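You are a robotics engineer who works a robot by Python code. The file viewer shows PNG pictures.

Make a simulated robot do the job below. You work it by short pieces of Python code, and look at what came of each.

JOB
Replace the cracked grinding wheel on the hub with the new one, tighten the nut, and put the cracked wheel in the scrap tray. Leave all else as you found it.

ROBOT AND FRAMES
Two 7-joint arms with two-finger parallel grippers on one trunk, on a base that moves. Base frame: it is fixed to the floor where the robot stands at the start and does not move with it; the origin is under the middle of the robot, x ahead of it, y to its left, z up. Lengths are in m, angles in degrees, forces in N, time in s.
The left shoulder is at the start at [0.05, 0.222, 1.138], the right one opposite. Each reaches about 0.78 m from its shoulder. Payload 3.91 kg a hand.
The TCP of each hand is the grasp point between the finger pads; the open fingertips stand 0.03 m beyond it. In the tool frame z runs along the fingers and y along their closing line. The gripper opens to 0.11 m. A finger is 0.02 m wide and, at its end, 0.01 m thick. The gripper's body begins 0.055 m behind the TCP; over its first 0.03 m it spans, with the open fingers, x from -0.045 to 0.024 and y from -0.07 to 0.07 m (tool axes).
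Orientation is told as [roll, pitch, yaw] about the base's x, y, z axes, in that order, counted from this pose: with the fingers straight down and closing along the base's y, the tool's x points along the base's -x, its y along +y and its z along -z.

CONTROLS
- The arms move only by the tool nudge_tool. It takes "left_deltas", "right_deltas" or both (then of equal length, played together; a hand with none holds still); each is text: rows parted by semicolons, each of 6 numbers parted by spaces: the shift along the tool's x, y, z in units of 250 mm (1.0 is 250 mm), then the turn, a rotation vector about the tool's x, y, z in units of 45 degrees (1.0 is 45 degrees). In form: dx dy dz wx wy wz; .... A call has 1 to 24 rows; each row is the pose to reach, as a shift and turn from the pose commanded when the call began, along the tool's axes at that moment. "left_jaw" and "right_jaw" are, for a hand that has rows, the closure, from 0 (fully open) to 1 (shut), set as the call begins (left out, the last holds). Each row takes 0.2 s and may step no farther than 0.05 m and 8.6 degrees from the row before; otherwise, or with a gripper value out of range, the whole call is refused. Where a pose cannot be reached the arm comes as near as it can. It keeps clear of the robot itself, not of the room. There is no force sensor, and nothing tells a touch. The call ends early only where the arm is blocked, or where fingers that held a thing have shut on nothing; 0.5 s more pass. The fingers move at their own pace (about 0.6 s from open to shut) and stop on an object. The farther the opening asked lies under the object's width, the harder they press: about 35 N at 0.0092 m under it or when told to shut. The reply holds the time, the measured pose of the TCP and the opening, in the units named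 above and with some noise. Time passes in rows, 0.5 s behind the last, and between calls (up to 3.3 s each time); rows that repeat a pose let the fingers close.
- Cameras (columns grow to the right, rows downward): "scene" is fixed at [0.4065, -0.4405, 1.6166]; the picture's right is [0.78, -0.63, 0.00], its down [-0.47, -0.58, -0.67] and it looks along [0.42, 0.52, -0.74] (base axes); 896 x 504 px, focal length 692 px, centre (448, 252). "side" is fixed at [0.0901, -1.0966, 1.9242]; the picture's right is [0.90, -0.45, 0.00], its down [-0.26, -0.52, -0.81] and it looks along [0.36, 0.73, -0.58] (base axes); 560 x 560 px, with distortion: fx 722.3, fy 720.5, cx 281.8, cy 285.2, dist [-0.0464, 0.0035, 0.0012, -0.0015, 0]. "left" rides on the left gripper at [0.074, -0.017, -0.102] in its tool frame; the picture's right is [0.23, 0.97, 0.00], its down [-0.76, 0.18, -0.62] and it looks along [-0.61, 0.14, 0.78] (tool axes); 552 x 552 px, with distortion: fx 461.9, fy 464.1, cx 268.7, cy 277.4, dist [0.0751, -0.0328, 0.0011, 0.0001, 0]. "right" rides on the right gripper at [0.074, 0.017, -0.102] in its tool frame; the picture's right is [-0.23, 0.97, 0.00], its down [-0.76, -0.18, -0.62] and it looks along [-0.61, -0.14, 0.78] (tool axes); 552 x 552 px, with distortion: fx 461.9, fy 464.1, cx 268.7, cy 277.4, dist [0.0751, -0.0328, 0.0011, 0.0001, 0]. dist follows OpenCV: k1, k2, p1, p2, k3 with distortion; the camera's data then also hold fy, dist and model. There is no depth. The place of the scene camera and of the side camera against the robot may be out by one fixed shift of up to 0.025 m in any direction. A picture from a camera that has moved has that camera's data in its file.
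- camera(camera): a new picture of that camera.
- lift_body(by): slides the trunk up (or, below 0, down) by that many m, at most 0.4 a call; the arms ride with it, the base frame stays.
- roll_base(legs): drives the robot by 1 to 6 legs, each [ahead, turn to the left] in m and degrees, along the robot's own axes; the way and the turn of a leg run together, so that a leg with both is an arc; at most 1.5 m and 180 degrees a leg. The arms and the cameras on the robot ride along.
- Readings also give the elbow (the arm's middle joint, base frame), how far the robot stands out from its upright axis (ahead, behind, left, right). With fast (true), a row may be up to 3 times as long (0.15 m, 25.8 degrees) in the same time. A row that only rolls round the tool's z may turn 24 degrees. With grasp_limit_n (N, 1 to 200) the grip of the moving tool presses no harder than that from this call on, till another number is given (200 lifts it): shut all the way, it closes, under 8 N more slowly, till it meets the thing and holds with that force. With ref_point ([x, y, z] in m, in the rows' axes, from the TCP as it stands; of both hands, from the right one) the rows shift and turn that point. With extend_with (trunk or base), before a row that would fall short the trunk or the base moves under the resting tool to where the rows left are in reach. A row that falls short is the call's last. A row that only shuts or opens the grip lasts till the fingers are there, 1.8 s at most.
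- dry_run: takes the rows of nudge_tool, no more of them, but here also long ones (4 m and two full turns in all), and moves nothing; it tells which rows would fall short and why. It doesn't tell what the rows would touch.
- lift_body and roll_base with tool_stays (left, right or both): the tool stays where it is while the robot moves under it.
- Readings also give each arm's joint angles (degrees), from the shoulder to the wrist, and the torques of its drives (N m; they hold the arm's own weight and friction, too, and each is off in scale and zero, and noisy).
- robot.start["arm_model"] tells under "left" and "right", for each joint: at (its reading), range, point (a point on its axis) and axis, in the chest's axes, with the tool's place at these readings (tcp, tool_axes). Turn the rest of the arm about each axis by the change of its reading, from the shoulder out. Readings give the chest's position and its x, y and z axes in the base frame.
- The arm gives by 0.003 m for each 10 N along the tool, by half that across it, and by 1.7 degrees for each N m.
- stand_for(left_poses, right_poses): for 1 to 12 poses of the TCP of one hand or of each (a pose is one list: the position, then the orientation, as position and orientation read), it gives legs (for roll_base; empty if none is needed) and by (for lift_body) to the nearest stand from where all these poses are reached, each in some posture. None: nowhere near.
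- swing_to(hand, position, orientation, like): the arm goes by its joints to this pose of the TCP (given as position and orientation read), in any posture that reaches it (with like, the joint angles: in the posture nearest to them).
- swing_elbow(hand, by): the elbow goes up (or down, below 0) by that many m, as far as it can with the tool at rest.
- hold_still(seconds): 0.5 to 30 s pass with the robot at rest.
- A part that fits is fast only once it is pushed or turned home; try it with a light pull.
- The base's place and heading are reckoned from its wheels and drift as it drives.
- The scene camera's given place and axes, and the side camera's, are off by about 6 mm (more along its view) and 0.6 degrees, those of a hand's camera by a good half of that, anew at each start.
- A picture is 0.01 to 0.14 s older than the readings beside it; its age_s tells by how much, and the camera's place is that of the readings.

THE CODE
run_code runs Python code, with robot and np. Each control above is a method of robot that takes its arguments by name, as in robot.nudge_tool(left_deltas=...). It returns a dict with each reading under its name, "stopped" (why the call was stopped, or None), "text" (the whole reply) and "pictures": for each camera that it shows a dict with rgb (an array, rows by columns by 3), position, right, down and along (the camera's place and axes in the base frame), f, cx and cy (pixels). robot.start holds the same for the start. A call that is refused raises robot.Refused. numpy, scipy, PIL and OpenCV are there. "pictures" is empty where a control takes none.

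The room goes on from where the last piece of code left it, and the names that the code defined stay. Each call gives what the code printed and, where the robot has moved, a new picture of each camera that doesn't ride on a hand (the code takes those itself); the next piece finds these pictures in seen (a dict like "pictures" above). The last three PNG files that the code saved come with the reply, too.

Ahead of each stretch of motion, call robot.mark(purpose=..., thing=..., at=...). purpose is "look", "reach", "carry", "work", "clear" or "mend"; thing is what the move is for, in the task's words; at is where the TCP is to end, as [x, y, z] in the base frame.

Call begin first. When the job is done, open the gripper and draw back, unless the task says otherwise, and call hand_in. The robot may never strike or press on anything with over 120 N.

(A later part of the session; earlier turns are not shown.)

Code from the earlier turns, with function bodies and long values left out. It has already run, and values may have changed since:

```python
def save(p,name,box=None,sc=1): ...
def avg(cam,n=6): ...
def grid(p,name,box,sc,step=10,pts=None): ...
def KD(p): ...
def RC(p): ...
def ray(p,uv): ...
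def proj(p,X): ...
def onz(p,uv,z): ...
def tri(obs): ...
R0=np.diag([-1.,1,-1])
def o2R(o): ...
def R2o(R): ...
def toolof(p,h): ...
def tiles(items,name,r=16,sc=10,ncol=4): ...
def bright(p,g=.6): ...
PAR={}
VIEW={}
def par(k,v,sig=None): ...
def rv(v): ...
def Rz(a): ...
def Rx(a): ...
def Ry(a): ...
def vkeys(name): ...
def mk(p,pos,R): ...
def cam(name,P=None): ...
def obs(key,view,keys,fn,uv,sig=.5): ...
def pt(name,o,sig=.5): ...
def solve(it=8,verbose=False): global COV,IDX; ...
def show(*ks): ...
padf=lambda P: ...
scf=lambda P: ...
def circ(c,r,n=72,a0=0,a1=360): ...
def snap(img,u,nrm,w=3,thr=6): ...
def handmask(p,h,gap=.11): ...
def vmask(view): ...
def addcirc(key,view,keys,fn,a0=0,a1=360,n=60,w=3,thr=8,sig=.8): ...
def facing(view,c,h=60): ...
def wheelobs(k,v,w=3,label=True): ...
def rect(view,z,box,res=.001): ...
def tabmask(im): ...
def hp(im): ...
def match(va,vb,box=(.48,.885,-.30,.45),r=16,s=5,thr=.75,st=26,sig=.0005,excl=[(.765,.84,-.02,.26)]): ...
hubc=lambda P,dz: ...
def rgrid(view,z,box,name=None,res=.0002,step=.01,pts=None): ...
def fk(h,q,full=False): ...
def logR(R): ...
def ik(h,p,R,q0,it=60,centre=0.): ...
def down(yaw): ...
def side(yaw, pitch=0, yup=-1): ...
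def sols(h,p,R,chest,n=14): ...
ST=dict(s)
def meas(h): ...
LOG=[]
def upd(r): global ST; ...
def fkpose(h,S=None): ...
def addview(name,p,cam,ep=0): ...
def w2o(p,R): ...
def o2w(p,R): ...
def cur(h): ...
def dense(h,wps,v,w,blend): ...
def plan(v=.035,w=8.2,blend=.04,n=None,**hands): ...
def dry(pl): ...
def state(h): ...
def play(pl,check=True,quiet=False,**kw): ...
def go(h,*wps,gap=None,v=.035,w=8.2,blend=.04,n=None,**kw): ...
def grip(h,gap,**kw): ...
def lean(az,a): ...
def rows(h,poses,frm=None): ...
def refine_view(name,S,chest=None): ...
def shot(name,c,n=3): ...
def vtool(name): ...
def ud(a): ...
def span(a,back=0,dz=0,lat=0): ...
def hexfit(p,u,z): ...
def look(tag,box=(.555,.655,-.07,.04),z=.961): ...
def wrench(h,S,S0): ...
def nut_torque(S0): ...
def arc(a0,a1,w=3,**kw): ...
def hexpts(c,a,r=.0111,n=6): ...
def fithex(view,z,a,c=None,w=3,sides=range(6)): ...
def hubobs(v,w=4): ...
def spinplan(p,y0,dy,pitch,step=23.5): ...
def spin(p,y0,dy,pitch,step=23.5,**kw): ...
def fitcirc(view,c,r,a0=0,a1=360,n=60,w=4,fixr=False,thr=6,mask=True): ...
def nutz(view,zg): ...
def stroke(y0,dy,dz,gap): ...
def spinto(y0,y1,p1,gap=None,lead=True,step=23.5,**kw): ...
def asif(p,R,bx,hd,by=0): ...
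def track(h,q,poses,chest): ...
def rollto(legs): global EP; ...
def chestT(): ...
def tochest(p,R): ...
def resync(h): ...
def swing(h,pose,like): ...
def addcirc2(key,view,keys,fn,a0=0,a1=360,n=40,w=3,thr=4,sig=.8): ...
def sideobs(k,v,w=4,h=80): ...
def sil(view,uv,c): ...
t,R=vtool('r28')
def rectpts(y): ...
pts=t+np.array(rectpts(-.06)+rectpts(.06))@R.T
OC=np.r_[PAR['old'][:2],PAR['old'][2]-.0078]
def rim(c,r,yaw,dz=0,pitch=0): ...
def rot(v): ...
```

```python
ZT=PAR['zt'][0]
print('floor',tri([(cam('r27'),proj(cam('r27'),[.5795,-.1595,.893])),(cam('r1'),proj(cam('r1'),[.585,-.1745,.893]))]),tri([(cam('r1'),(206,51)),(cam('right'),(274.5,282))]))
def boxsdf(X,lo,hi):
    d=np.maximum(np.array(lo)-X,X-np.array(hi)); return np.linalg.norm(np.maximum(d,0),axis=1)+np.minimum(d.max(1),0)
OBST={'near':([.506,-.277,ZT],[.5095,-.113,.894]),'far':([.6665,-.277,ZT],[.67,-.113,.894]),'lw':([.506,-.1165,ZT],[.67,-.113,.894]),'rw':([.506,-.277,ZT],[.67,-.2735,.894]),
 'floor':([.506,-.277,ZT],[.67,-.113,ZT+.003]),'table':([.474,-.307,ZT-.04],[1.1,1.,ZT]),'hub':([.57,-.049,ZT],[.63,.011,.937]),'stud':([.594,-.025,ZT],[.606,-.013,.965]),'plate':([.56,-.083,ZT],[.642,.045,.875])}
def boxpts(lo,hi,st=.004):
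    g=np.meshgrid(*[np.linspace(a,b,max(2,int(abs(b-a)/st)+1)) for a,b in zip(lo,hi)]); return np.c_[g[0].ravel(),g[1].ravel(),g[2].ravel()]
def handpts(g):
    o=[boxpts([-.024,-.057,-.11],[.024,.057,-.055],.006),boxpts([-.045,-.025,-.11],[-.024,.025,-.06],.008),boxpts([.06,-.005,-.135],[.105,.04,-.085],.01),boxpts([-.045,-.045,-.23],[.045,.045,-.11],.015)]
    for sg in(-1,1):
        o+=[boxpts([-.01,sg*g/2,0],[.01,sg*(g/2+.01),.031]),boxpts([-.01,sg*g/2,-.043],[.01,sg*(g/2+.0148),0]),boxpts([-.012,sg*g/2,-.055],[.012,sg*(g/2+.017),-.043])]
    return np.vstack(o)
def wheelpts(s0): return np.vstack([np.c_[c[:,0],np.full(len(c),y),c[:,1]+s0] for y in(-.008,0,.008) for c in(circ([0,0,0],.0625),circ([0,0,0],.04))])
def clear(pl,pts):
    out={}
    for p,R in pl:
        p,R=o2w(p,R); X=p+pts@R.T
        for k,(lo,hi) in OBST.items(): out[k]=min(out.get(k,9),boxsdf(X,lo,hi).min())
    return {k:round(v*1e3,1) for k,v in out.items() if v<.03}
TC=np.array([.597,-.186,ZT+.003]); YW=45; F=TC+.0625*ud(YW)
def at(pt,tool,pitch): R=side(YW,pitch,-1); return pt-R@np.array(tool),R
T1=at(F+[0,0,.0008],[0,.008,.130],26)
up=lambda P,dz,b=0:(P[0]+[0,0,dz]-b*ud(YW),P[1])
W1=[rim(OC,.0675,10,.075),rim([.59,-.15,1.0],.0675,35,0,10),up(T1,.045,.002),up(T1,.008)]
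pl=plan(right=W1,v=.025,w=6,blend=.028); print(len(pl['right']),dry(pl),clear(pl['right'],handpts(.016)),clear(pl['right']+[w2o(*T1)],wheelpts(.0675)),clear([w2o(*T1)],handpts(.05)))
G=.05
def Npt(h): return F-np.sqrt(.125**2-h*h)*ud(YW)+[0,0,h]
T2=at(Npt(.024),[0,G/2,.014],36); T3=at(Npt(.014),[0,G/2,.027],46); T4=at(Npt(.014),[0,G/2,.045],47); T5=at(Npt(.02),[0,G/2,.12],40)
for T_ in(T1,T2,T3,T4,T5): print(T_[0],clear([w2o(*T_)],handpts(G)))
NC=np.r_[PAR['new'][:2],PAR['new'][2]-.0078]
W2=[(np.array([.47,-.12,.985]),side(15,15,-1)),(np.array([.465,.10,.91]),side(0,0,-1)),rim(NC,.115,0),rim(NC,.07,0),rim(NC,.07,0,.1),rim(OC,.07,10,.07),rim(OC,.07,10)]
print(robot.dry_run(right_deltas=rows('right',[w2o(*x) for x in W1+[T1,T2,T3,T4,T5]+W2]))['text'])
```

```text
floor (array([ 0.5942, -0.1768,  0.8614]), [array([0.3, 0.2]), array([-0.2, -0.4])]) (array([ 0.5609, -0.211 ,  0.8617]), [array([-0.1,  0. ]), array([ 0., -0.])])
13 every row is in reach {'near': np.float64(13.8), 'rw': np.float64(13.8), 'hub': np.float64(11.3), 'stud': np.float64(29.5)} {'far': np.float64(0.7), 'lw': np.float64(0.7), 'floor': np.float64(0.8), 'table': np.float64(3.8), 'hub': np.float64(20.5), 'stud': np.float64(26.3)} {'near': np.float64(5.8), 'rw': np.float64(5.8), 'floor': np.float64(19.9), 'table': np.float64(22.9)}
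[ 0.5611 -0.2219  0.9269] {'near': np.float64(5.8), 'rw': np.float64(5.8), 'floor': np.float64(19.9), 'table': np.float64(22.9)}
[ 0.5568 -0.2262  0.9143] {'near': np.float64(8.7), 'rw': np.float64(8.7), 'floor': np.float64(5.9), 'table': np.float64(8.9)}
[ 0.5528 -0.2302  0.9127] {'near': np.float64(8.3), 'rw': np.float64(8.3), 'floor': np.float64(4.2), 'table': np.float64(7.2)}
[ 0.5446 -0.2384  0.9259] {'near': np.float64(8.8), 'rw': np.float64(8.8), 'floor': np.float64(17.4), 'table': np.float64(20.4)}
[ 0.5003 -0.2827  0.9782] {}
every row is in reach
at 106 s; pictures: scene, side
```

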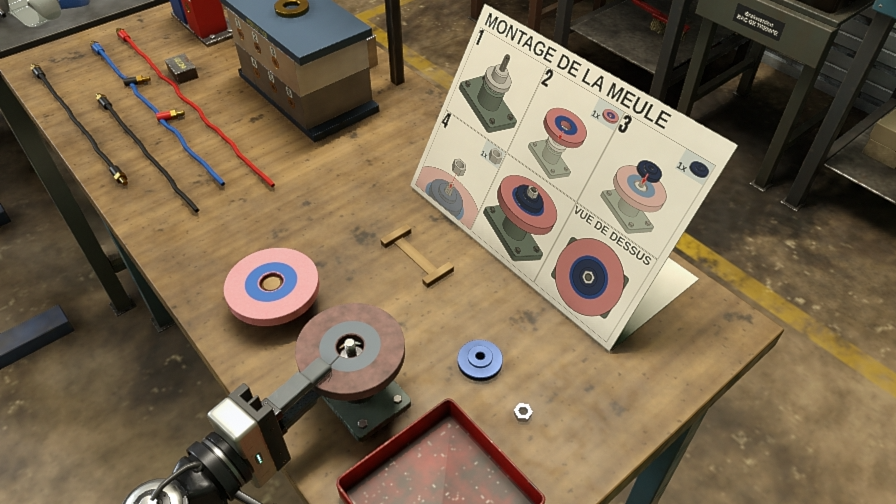

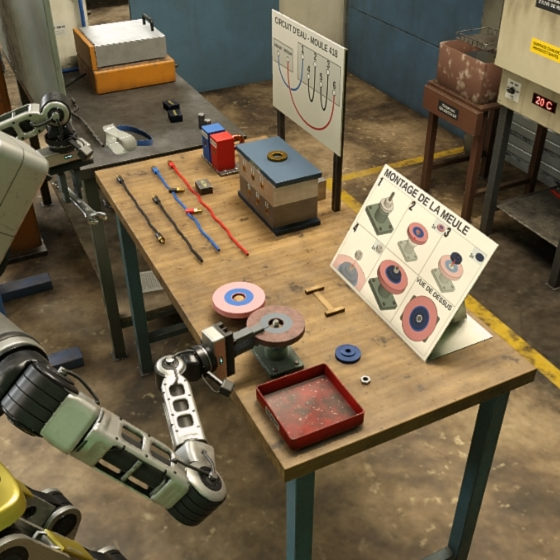

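```python
TC=np.array([.5932,-.1898,ZT+.003]); F=TC+.0625*ud(YW)
T1=at(F+[0,0,.0012],[0,.008,.130],28)
W1=[rim(OC,.0675,10,.075),rim([.59,-.15,1.0],.0675,35,0,10),up(T1,.045,.002),up(T1,.007)]
T2=at(Npt(.025),[0,G/2,.014],38); T3=at(Npt(.014),[0,G/2,.027],49); T4=at(Npt(.014),[0,G/2,.045],50); T5=at(Npt(.02),[0,G/2,.12],40)
for T_ in(T1,T2,T3,T4,T5): print(T_[0],clear([w2o(*T_)],handpts(G)))
pl=plan(right=W1,v=.02,w=5,blend=.028); print(clear(pl['right']+[w2o(*T1)],wheelpts(.0675)))
robot.mark(purpose='carry',thing='cracked wheel',at=list(w2o(*T1)[0]))
play(pl)
shot('r32','right'); shot('d32','side'); shot('s32','scene',6); print(vtool('r32')[0])
t,R=cur('right'); X=t+wheelpts(.0675)[:72]@R.T
grid(cam('d32'),'a.png',(230,310,380,460),6,pts=proj(cam('d32'),X))
save(np.rot90(bright(cam('r32'),.75)['rgb'],-1),'b.png',sc=1.6)
```

```text
[ 0.5589 -0.2241  0.9312] {'near': np.float64(12.7), 'rw': np.float64(12.7), 'floor': np.float64(23.8), 'table': np.float64(26.8)}
[ 0.5539 -0.2291  0.9152] {'near': np.float64(8.0), 'rw': np.float64(8.0), 'floor': np.float64(6.7), 'table': np.float64(9.7)}
[ 0.5504 -0.2326  0.9127] {'near': np.float64(7.0), 'rw': np.float64(7.0), 'floor': np.float64(4.4), 'table': np.float64(7.4)}
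[ 0.5427 -0.2403  0.9264] {'near': np.float64(8.2), 'rw': np.float64(8.2), 'floor': np.float64(18.3), 'table': np.float64(21.3)}
[ 0.4965 -0.2865  0.9782] {}
{'far': np.float64(3.9), 'lw': np.float64(3.9), 'floor': np.float64(1.2), 'table': np.float64(4.2), 'hub': np.float64(17.4), 'stud': np.float64(25.4)}
right at [ 0.5603 -0.2239  0.9385] [-61.9   0.  134.8] err mm [1.4 0.2 0.3] deg [-0.07  0.07 -0.16] gap 0.0158 
   q [-33.4, 98.9, 5.3, 107.5, 17.7, 3.8, -20.9] tau [7.03, 6.55, 8.6, 0.08, 0.04, 0.71, -0.05] elbow [0.2338, -0.4937, 1.1686] chest z 1.1396
[ 0.5595 -0.2243  0.9378]
at 110 s; pictures: scene, side, a.png, b.png
```

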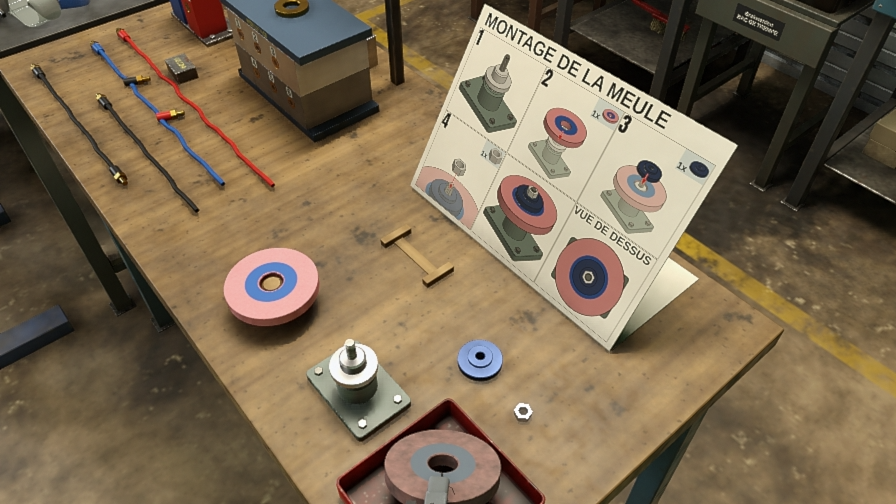

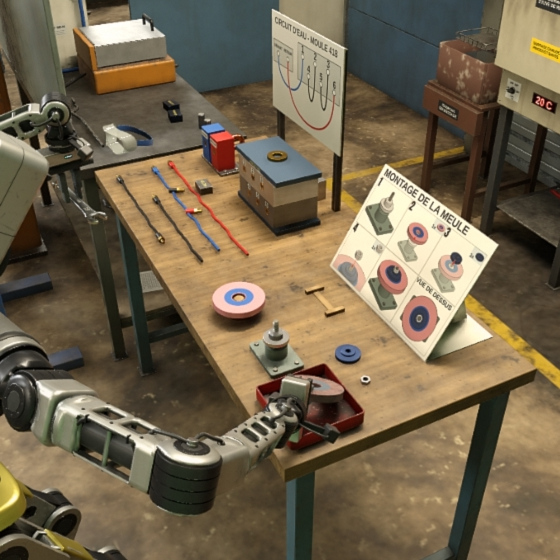

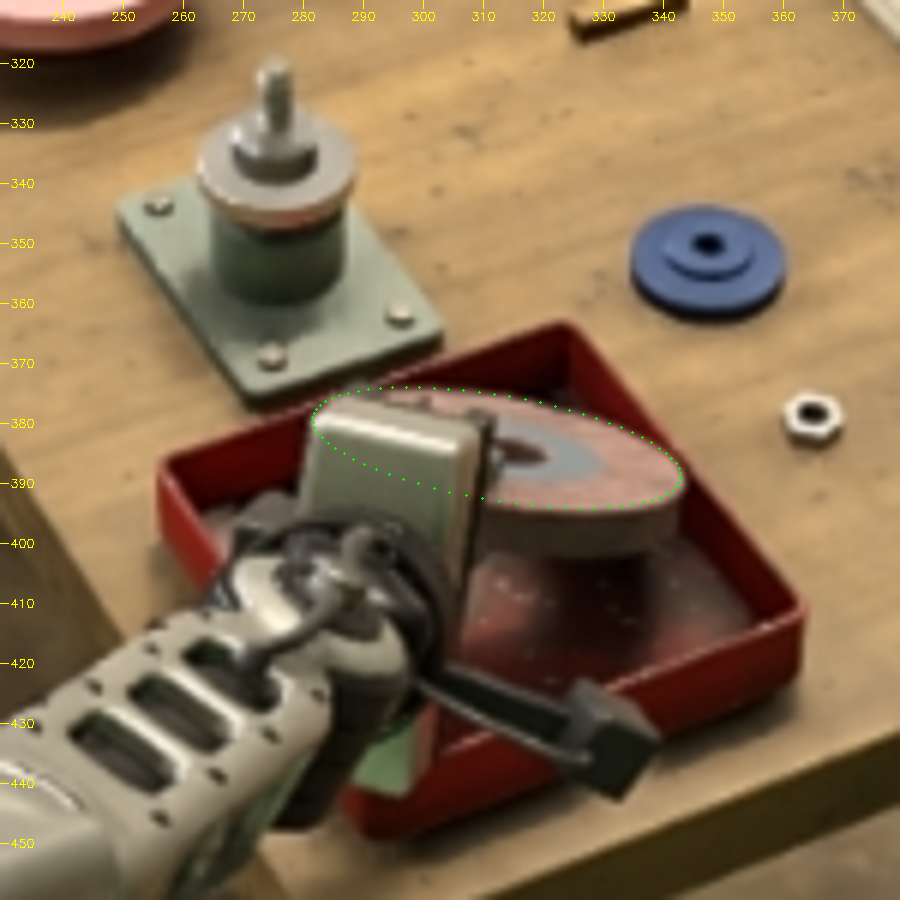

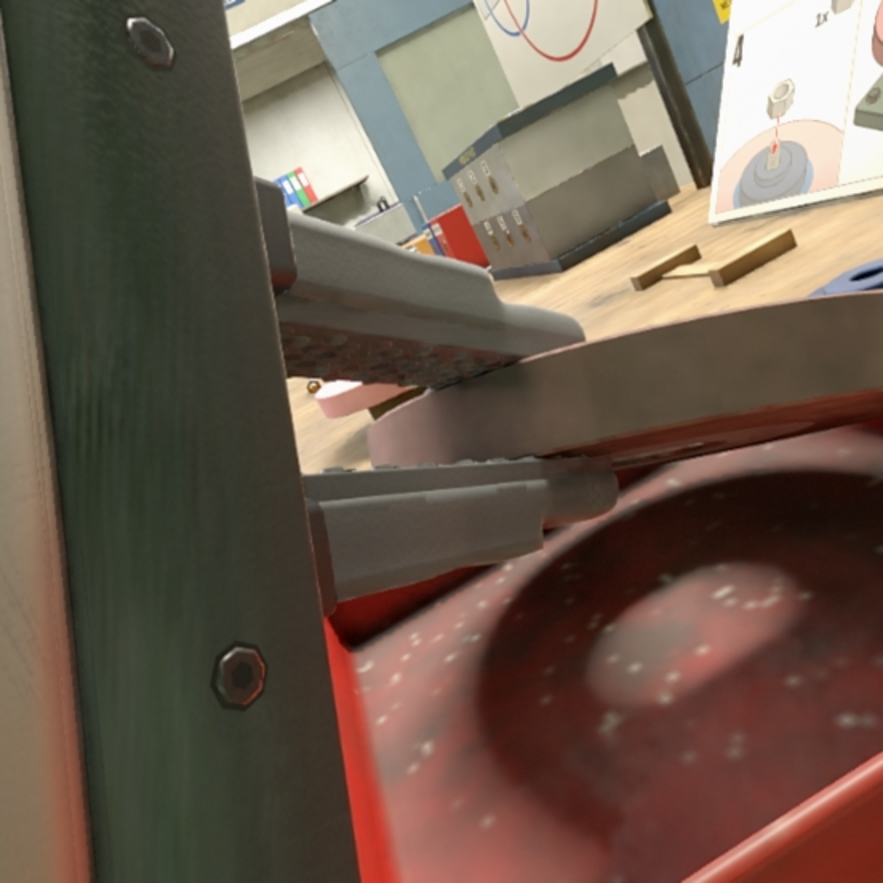

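```python
T1=at(F+[0,0,.0005],[0,.008,.130],28)
print(robot.dry_run(right_deltas=rows('right',[w2o(*x) for x in [T1,T2,T3,T4,T5]+W2]))['text'])
go('right',T1,v=.003); print(np.round(wrench('right',ST,LOG[-2]),2))
grip('right',G); shot('r33','right')
go('right',T2,T3,v=.005,w=3.5,blend=.005); shot('r34','right'); print(np.round(wrench('right',ST,LOG[-2]),2))
save(np.hstack([np.rot90(bright(cam(v),.75)['rgb'],-1)[100:,120:] for v in('r33','r34')]),'b.png',sc=1.8)
```

```text
every row is in reach
right at [ 0.5597 -0.2257  0.929 ] [-62.   -0.1 134.7] err mm [ 0.8 -1.6 -1.5] deg [ 0.07  0.07 -0.26] gap 0.0158 
   q [-38.6, 97.7, 10.1, 106.8, 17.4, 3.8, -22.0] tau [6.57, 6.39, 8.61, 0.33, 0.06, 0.83, -0.14] elbow [0.2348, -0.4963, 1.1613] chest z 1.1396
[ 9.79  4.42 -9.35  0.51 -1.52 -0.18]
right at [ 0.5606 -0.2245  0.9318] [-62.1   0.2 135.1] err mm [ 1.7 -0.4  1.3] deg [-0.07 -0.21  0.14] gap 0.05 
   q [-39.2, 97.9, 10.6, 106.7, 17.4, 4.1, -22.0] tau [6.01, 6.0, 7.83, 0.67, 0.15, 0.47, -0.16] elbow [0.2362, -0.4967, 1.1624] chest z 1.1396
right at [ 0.5502 -0.2319  0.9126] [-41.   -0.3 135. ] err mm [-0.1  0.7 -0.1] deg [0.21 0.21 0.04] gap 0.05 
   q [-36.6, 126.5, -5.8, 105.2, 25.9, 7.8, -8.1] tau [7.8, 5.8, 5.25, -2.58, 0.23, 0.24, -0.03] elbow [0.29, -0.4212, 1.2689] chest z 1.1395
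[ -5.13 -13.87  10.05   1.07   1.29   1.1 ]
at 114 s; pictures: scene, side, b.png
```

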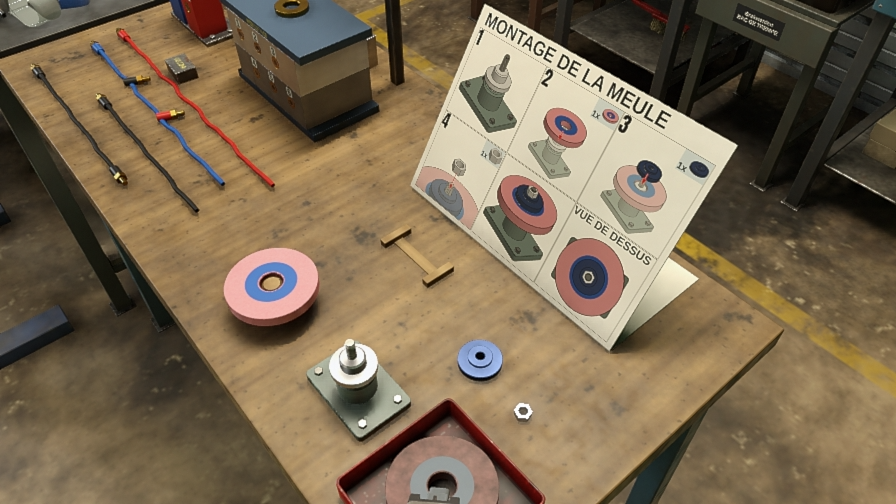

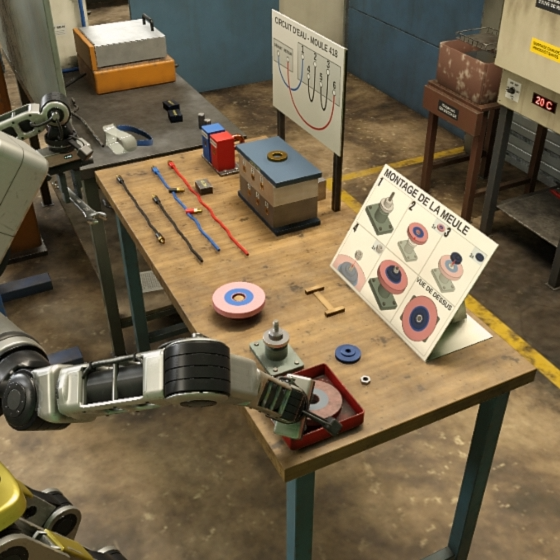

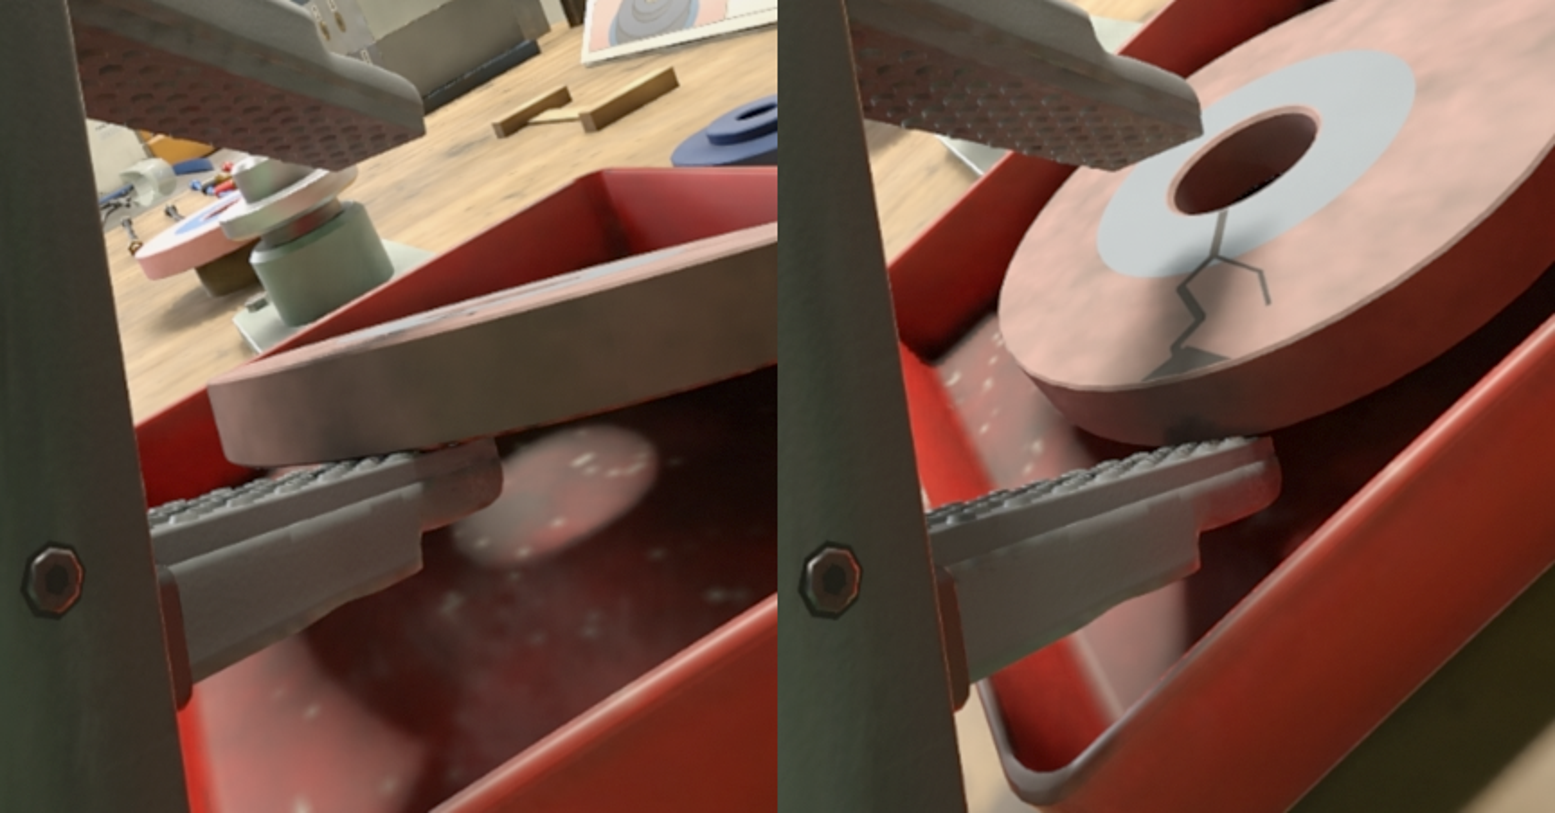

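```python
T5=at(Npt(.02),[0,G/2,.09],47)
pl=plan(right=[up(T3,-.001,.004),up(T4,0,.003),T5],v=.012,blend=.003)
pl['right']=[w2o(*up(T3,-.0005,.002)),w2o(*up(T3,-.001,.004))]+pl['right']
print(clear(pl['right'],handpts(G)))
robot.mark(purpose='clear',thing='cracked wheel',at=list(w2o(*T5)[0]))
play(pl); shot('r35','right')
save(np.rot90(bright(cam('r35'),.75)['rgb'],-1),'b.png',sc=1.2)
pl=plan(right=[(np.array([.48,-.13,.975]),side(20,22,-1)),(np.array([.465,.08,.925]),side(0,0,-1)),rim(NC,.125,0,.003),rim(NC,.108,0,.002)],v=.035,w=6,blend=.06)
print(len(pl['right']),dry(pl),clear(pl['right'],handpts(.029)))
```

```text
{'near': np.float64(4.0), 'rw': np.float64(4.0), 'floor': np.float64(3.4), 'table': np.float64(6.4)}
right at [ 0.5188 -0.2625  0.9656] [-42.7  -0.3 135. ] err mm [-0.9  0.8  0.8] deg [-0.    0.42  0.04] gap 0.05 
   q [-15.5, 129.2, -23.3, 113.0, 24.8, 13.0, -7.6] tau [5.97, 7.23, 4.2, -2.21, 0.16, 0.28, -0.08] elbow [0.2377, -0.4349, 1.3119] chest z 1.1396
16 every row is in reach {'table': np.float64(8.7)}
at 116 s; pictures: scene, side, b.png
```

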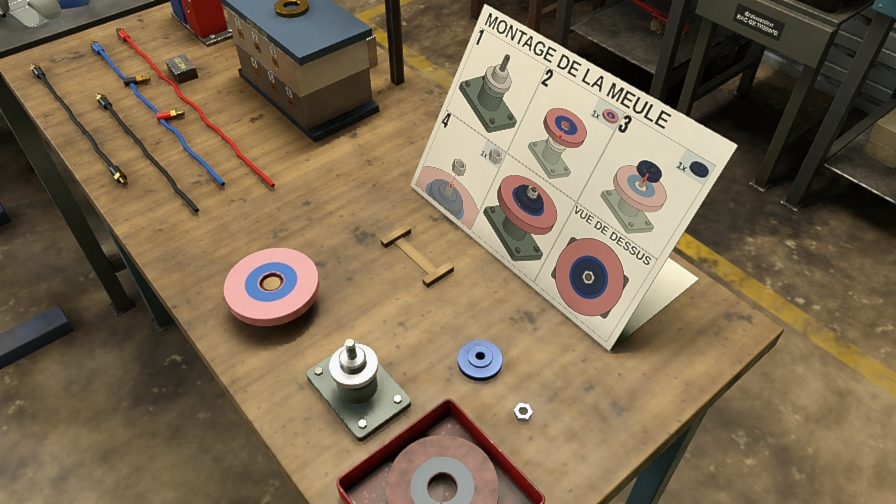

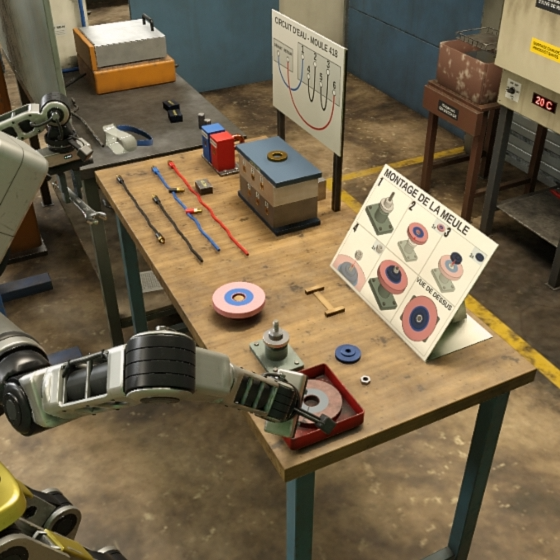

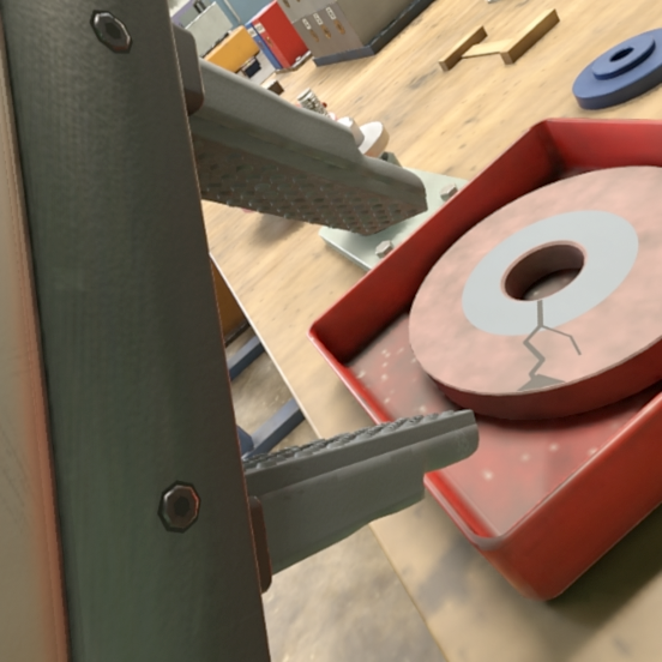

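```python
robot.mark(purpose='reach',thing='new wheel',at=list(w2o(*rim(NC,.07,0))[0]))
play(pl,right_jaw=1-.029/.11)
c=shot('r36','right'); shot('s36','scene'); shot('d36','side')
sideobs('new','r36'); solve(3); show('ep2','new','zt','v_r36'); print(vtool('r36')[0],cur('right')[0])
c=cam('r36')
grid(bright(c,.75),'a.png',(100,0,552,400),2.4,step=20,pts=proj(c,np.vstack([circ(PAR['new']-[0,0,d],.0625) for d in(0,.016)]+[[[.475,y,ZT] for y in np.arange(.1,.25,.005)]])))
t,R=vtool('r36'); grid(cam('s36'),'b.png',(60,230,340,430),4,pts=proj(cam('s36'),t+np.array([[x,-.0245,.029] for x in(-.01,0,.01)])@R.T))
```

```text
right at [0.487  0.1716 0.8971] [-90.    0.   89.8] err mm [0.4 0.6 0.2] deg [-0.    0.   -0.16] gap 0.0291 
   q [33.2, -9.7, -60.0, 67.3, -65.7, -78.6, -2.8] tau [8.25, -4.39, 2.38, 6.48, -1.16, 0.24, -0.17] elbow [0.2304, -0.1125, 0.9032] chest z 1.1396
cost 626.0 m 2757 n 402
ep2 [0.0002 0.0063 0.0036] +- [0.0006 0.0006 0.0019]
new [0.5945 0.1709 0.9032] +- [0.0005 0.0004 0.0003]
zt [0.8594] +- [0.0003]
v_r36 [ 0.0004  0.0005 -0.0002  0.0003 -0.     -0.0001] +- [0.0003 0.0003 0.0004 0.0007 0.0007 0.0007]
[0.4856 0.1716 0.897 ] [0.486  0.1712 0.8969]
at 120 s; pictures: scene, side, a.png, b.png
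```

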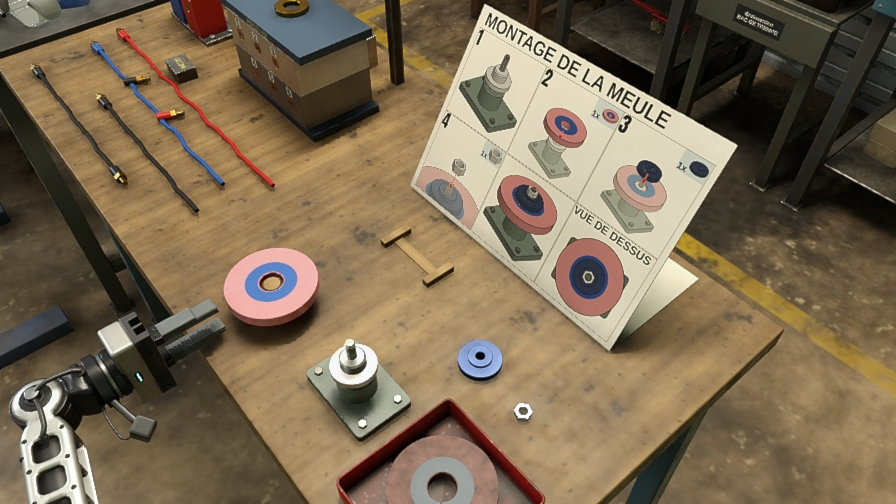

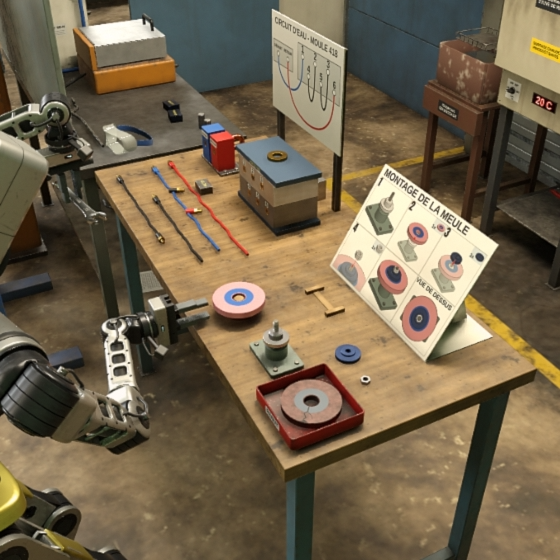

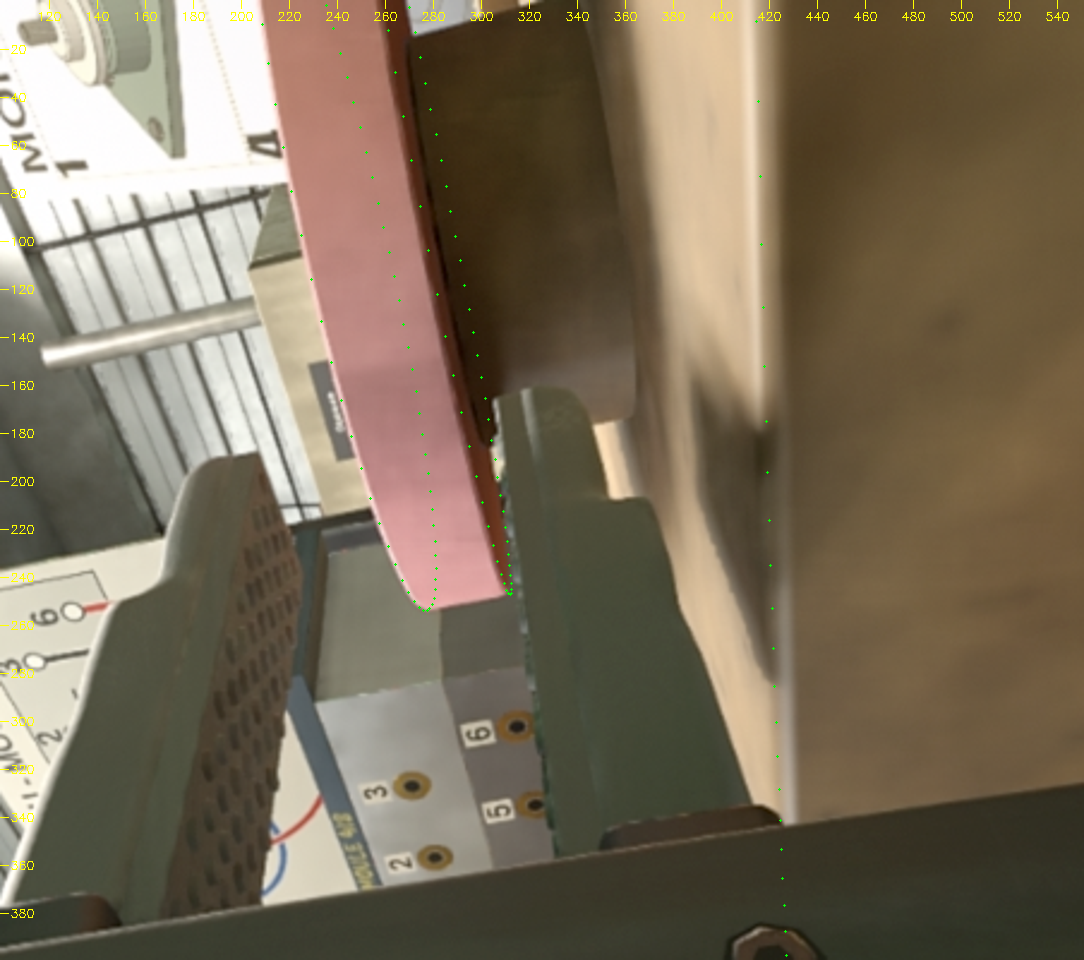

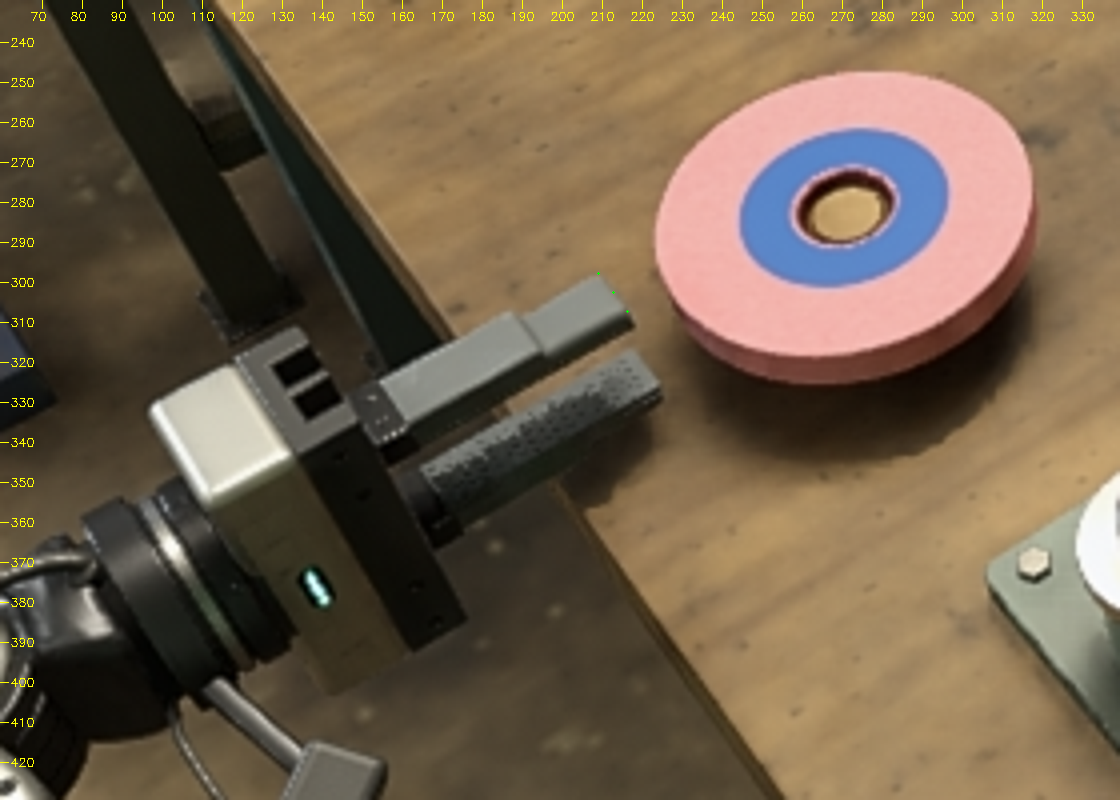

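```python
NC=np.r_[PAR['new'][:2],PAR['new'][2]-.0078]; ZT=PAR['zt'][0]
RN=.0708
go('right',rim(NC+[0,-.0003,0],RN,0,.0005),v=.008)
shot('r37','right')
grip('right',0); shot('r38','right'); shot('s38','scene'); print(vtool('r37')[0],vtool('r38')[0],np.round(wrench('right',ST,VIEW['r36']['ST']),2))
save(np.hstack([rot(v) for v in('r37','r38')]),'a.png',sc=2)
```

```text
right at [0.5239 0.1709 0.8964] [-89.9   0.1  89.9] err mm [0.2 0.3 0.5] deg [-0.1   0.1  -0.09] gap 0.0291 
   q [37.0, -9.8, -57.6, 60.9, -64.2, -74.1, 0.0] tau [8.8, -4.31, 2.38, 6.42, -1.19, 0.2, -0.06] elbow [0.2456, -0.1075, 0.9156] chest z 1.1396
right at [0.524  0.1709 0.8966] [-89.9   0.1  89.9] err mm [0.3 0.3 0.7] deg [-0.1   0.1  -0.09] gap 0.0154 
   q [37.0, -9.8, -57.6, 60.9, -64.2, -74.0, 0.0] tau [8.71, -4.3, 2.04, 5.61, -1.05, 0.11, -0.02] elbow [0.2456, -0.1075, 0.9156] chest z 1.1396
[0.5239 0.1703 0.8959] [0.524  0.1704 0.8961] [ 4.89  4.55 -3.48 -0.08 -0.63 -1.24]
at 122 s; pictures: scene, side, a.png
```

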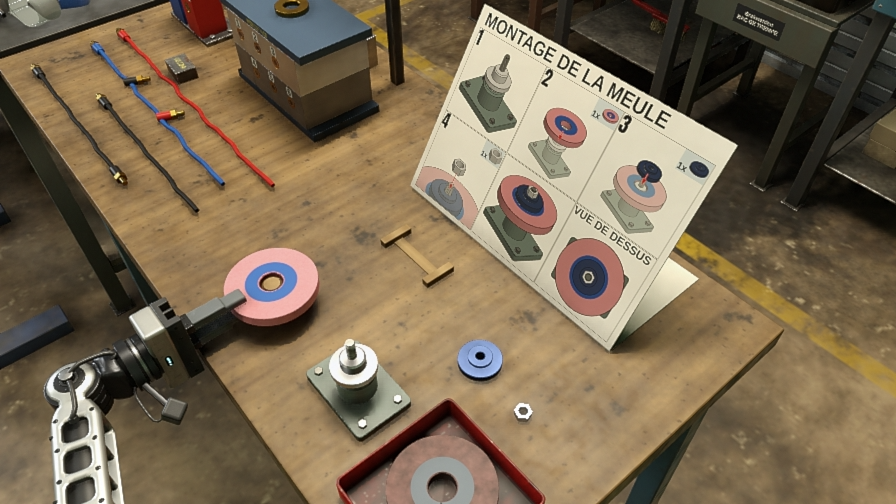

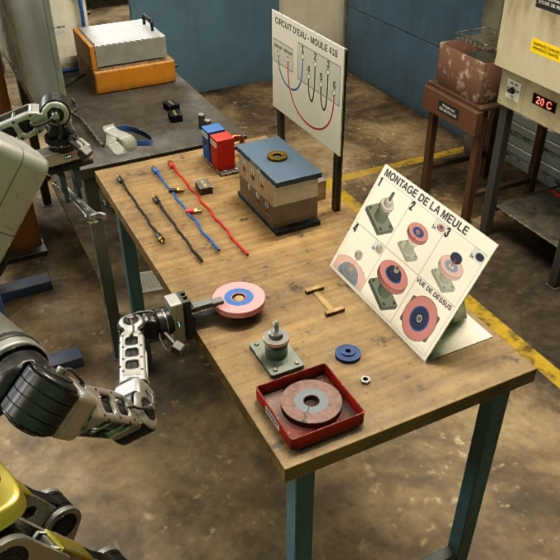

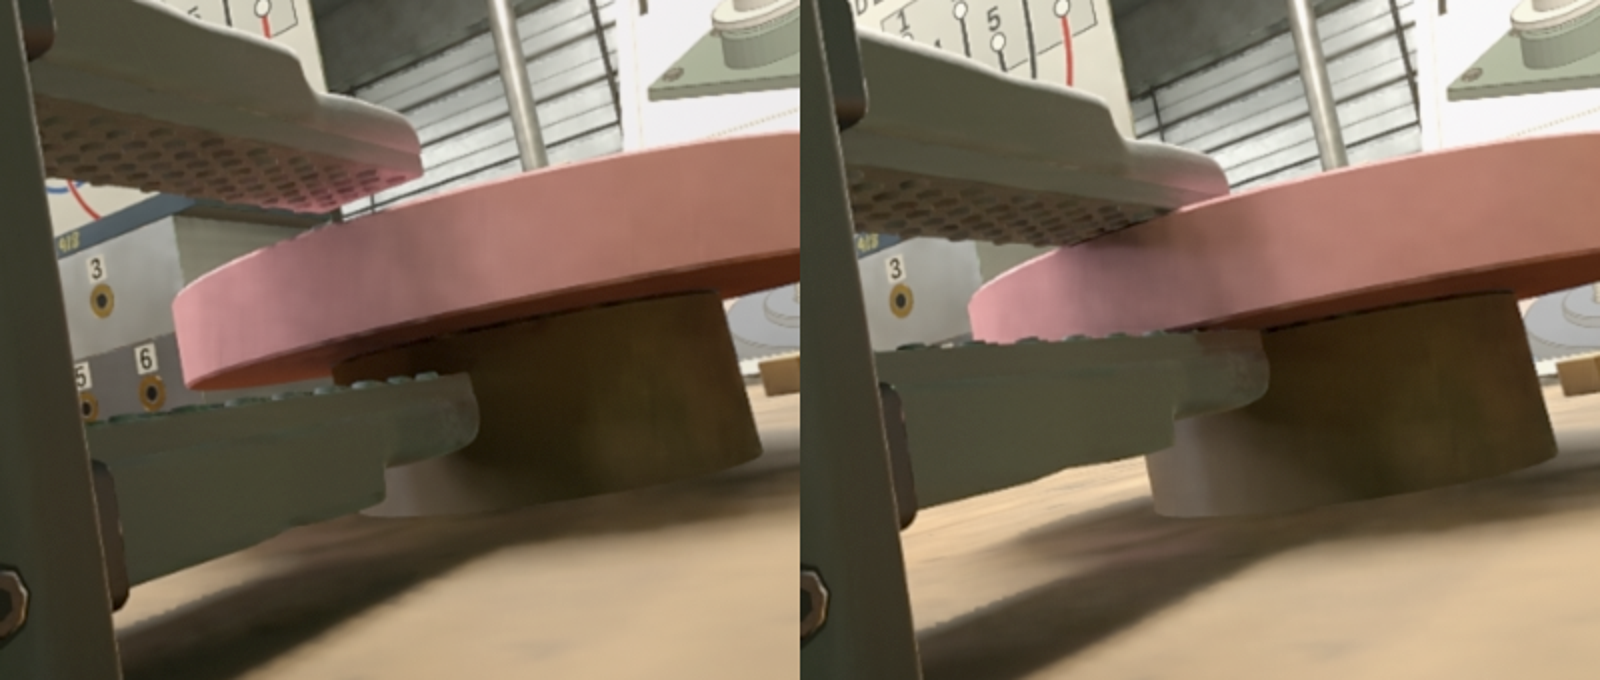

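```python
OC=np.r_[PAR['old'][:2],PAR['old'][2]-.0078]; print(OC,PAR['X_stud'])
robot.mark(purpose='carry',thing='new wheel',at=list(w2o(*rim(OC,RN,10))[0]))
p0,R_=cur('right')
pl=plan(right=[(p0+[0,0,.108],R_),rim(OC,RN,10,.075),rim(OC,RN,10,.05)],v=.022,w=4,blend=.05)
pl['right']=[w2o(p0+[0,0,.002],R_),w2o(p0+[0,0,.0055],R_)]+pl['right']
print(len(pl['right']),clear(pl['right'],wheelpts(RN)),clear(pl['right'],handpts(.016)))
play(pl)
shot('r39','right'); shot('s39','scene'); shot('d39','side')
save(np.hstack([rot(v) for v in('r38','r39')]),'a.png',sc=2)
zt=vtool('r39')[0][2]+.0078
print(vtool('r39')[0],fitcirc('s39',np.r_[OC[:2],zt],.0349,w=2),fitcirc('d39',np.r_[OC[:2],zt],.0349,w=2))
zt=vtool('r31')[0][2]+.0078
print(vtool('r31')[0],fitcirc('s31',np.r_[OC[:2],zt],.0349,w=2,a0=-140,a1=160),fitcirc('s30',PAR['old'],.0349,w=2,a0=-140,a1=160))
```

```text
[ 0.6001 -0.0191  0.9295] [ 0.6002 -0.019   0.9644]
18 {} {'table': np.float64(5.3), 'hub': np.float64(25.6)}
right at [ 0.5306 -0.0326  0.9794] [-90.   -0.2 100. ] err mm [ 0.3 -1.2 -0.1] deg [0.2  0.03 0.01] gap 0.0158 
   q [20.9, 30.8, -41.9, 117.8, -41.2, -63.7, -21.2] tau [8.81, 1.23, 5.21, 6.97, -2.03, 0.82, -0.12] elbow [0.2431, -0.329, 0.9006] chest z 1.1399
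[ 0.5302 -0.0321  0.9788] (array([ 0.6005, -0.0194,  0.0349]), 0.1, 60) (array([ 0.6004, -0.0191,  0.0347]), 0.93, 60)
[ 0.5342 -0.0306  0.951 ] (array([ 0.6   , -0.0193,  0.0351]), 0.13, 60) (array([ 0.6001, -0.0189,  0.035 ]), 0.15, 60)
at 126 s; pictures: scene, side, a.png
```

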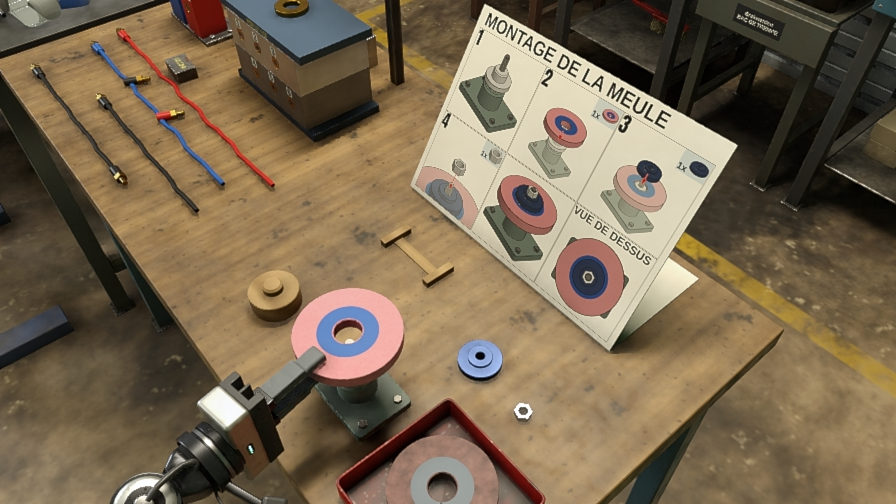

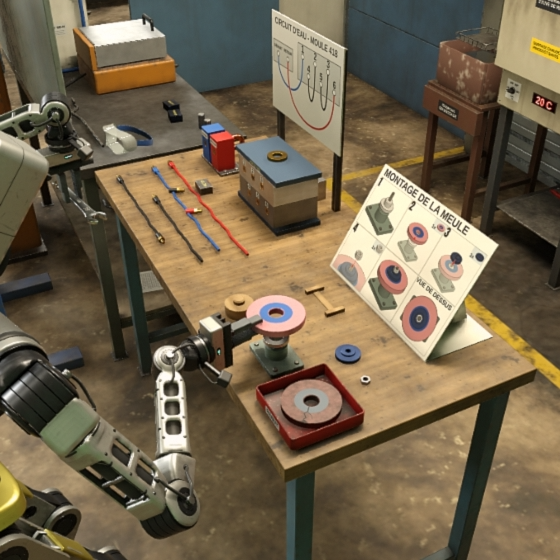

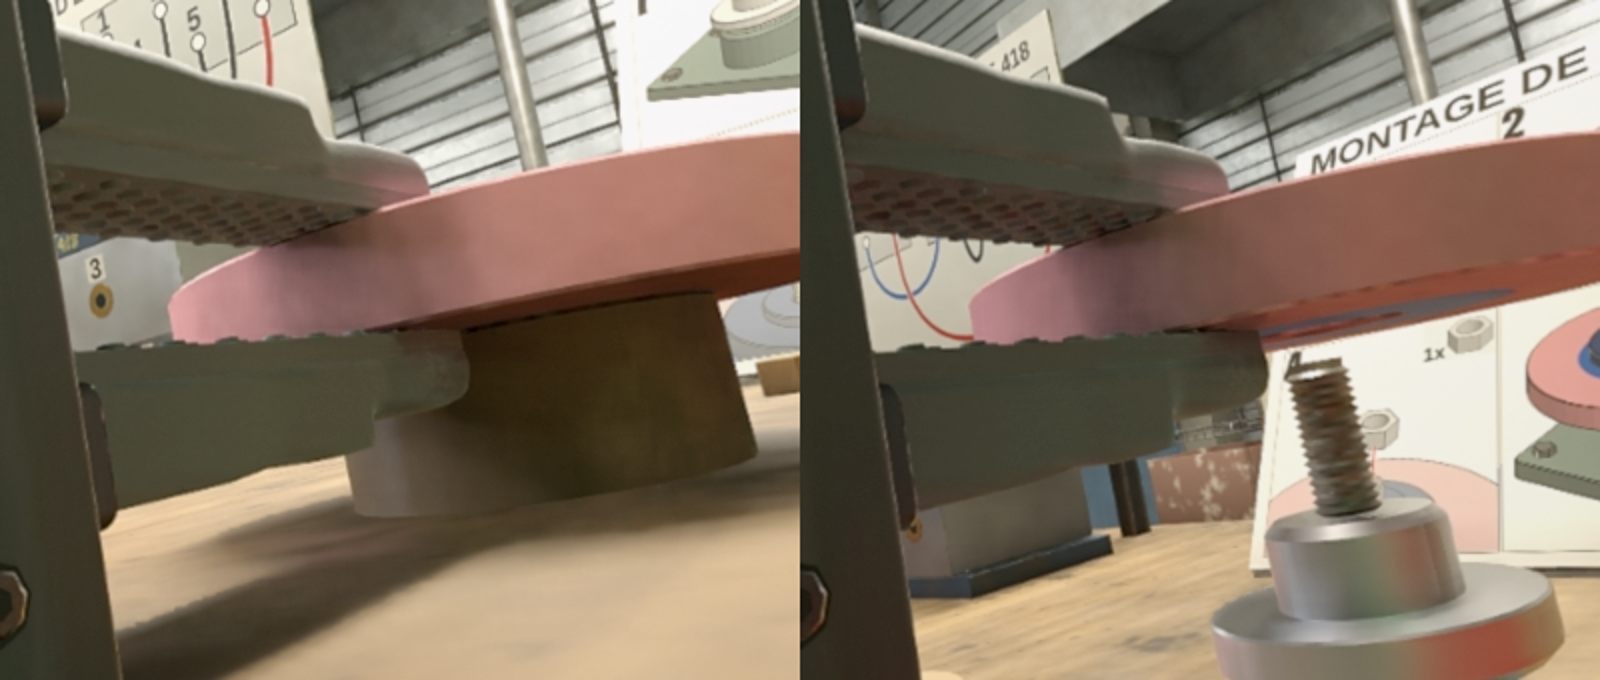

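```python
OC2=OC+[-.0004,.0002,0]
pl=plan(right=[rim(OC2,RN,10,.02)],v=.008)
pl['right']=pl['right'][:-1]+[w2o(*rim(OC2,RN,10,z)) for z in np.linspace(.0195,-.0005,8)]
play(pl)
shot('r40','right'); shot('s40','scene'); print(np.round(wrench('right',ST,VIEW['r39']['ST']),2))
print(vtool('r40')[0],vtool('r30')[0],fitcirc('s40',PAR['old'],.0349,w=2))
save(np.hstack([rot(v) for v in('r30','r40')]),'a.png',sc=2)
```

```text
right at [ 0.5292 -0.0314  0.9305] [-90.3  -0.1 100. ] err mm [-0.7 -0.2  1.5] deg [ 0.15 -0.28  0.01] gap 0.0158 
   q [16.6, 29.6, -43.2, 111.3, -50.0, -59.1, -12.9] tau [6.98, 0.3, 3.73, 6.85, -1.51, 0.98, -0.01] elbow [0.224, -0.3301, 0.8896] chest z 1.1399
[-2.32  2.19 -2.45  0.12  0.01 -0.06]
[ 0.5296 -0.0313  0.9297] [ 0.5344 -0.0312  0.9296] (array([ 0.6002, -0.0187,  0.0349]), 0.1, 60)
at 129 s; pictures: scene, side, a.png
```

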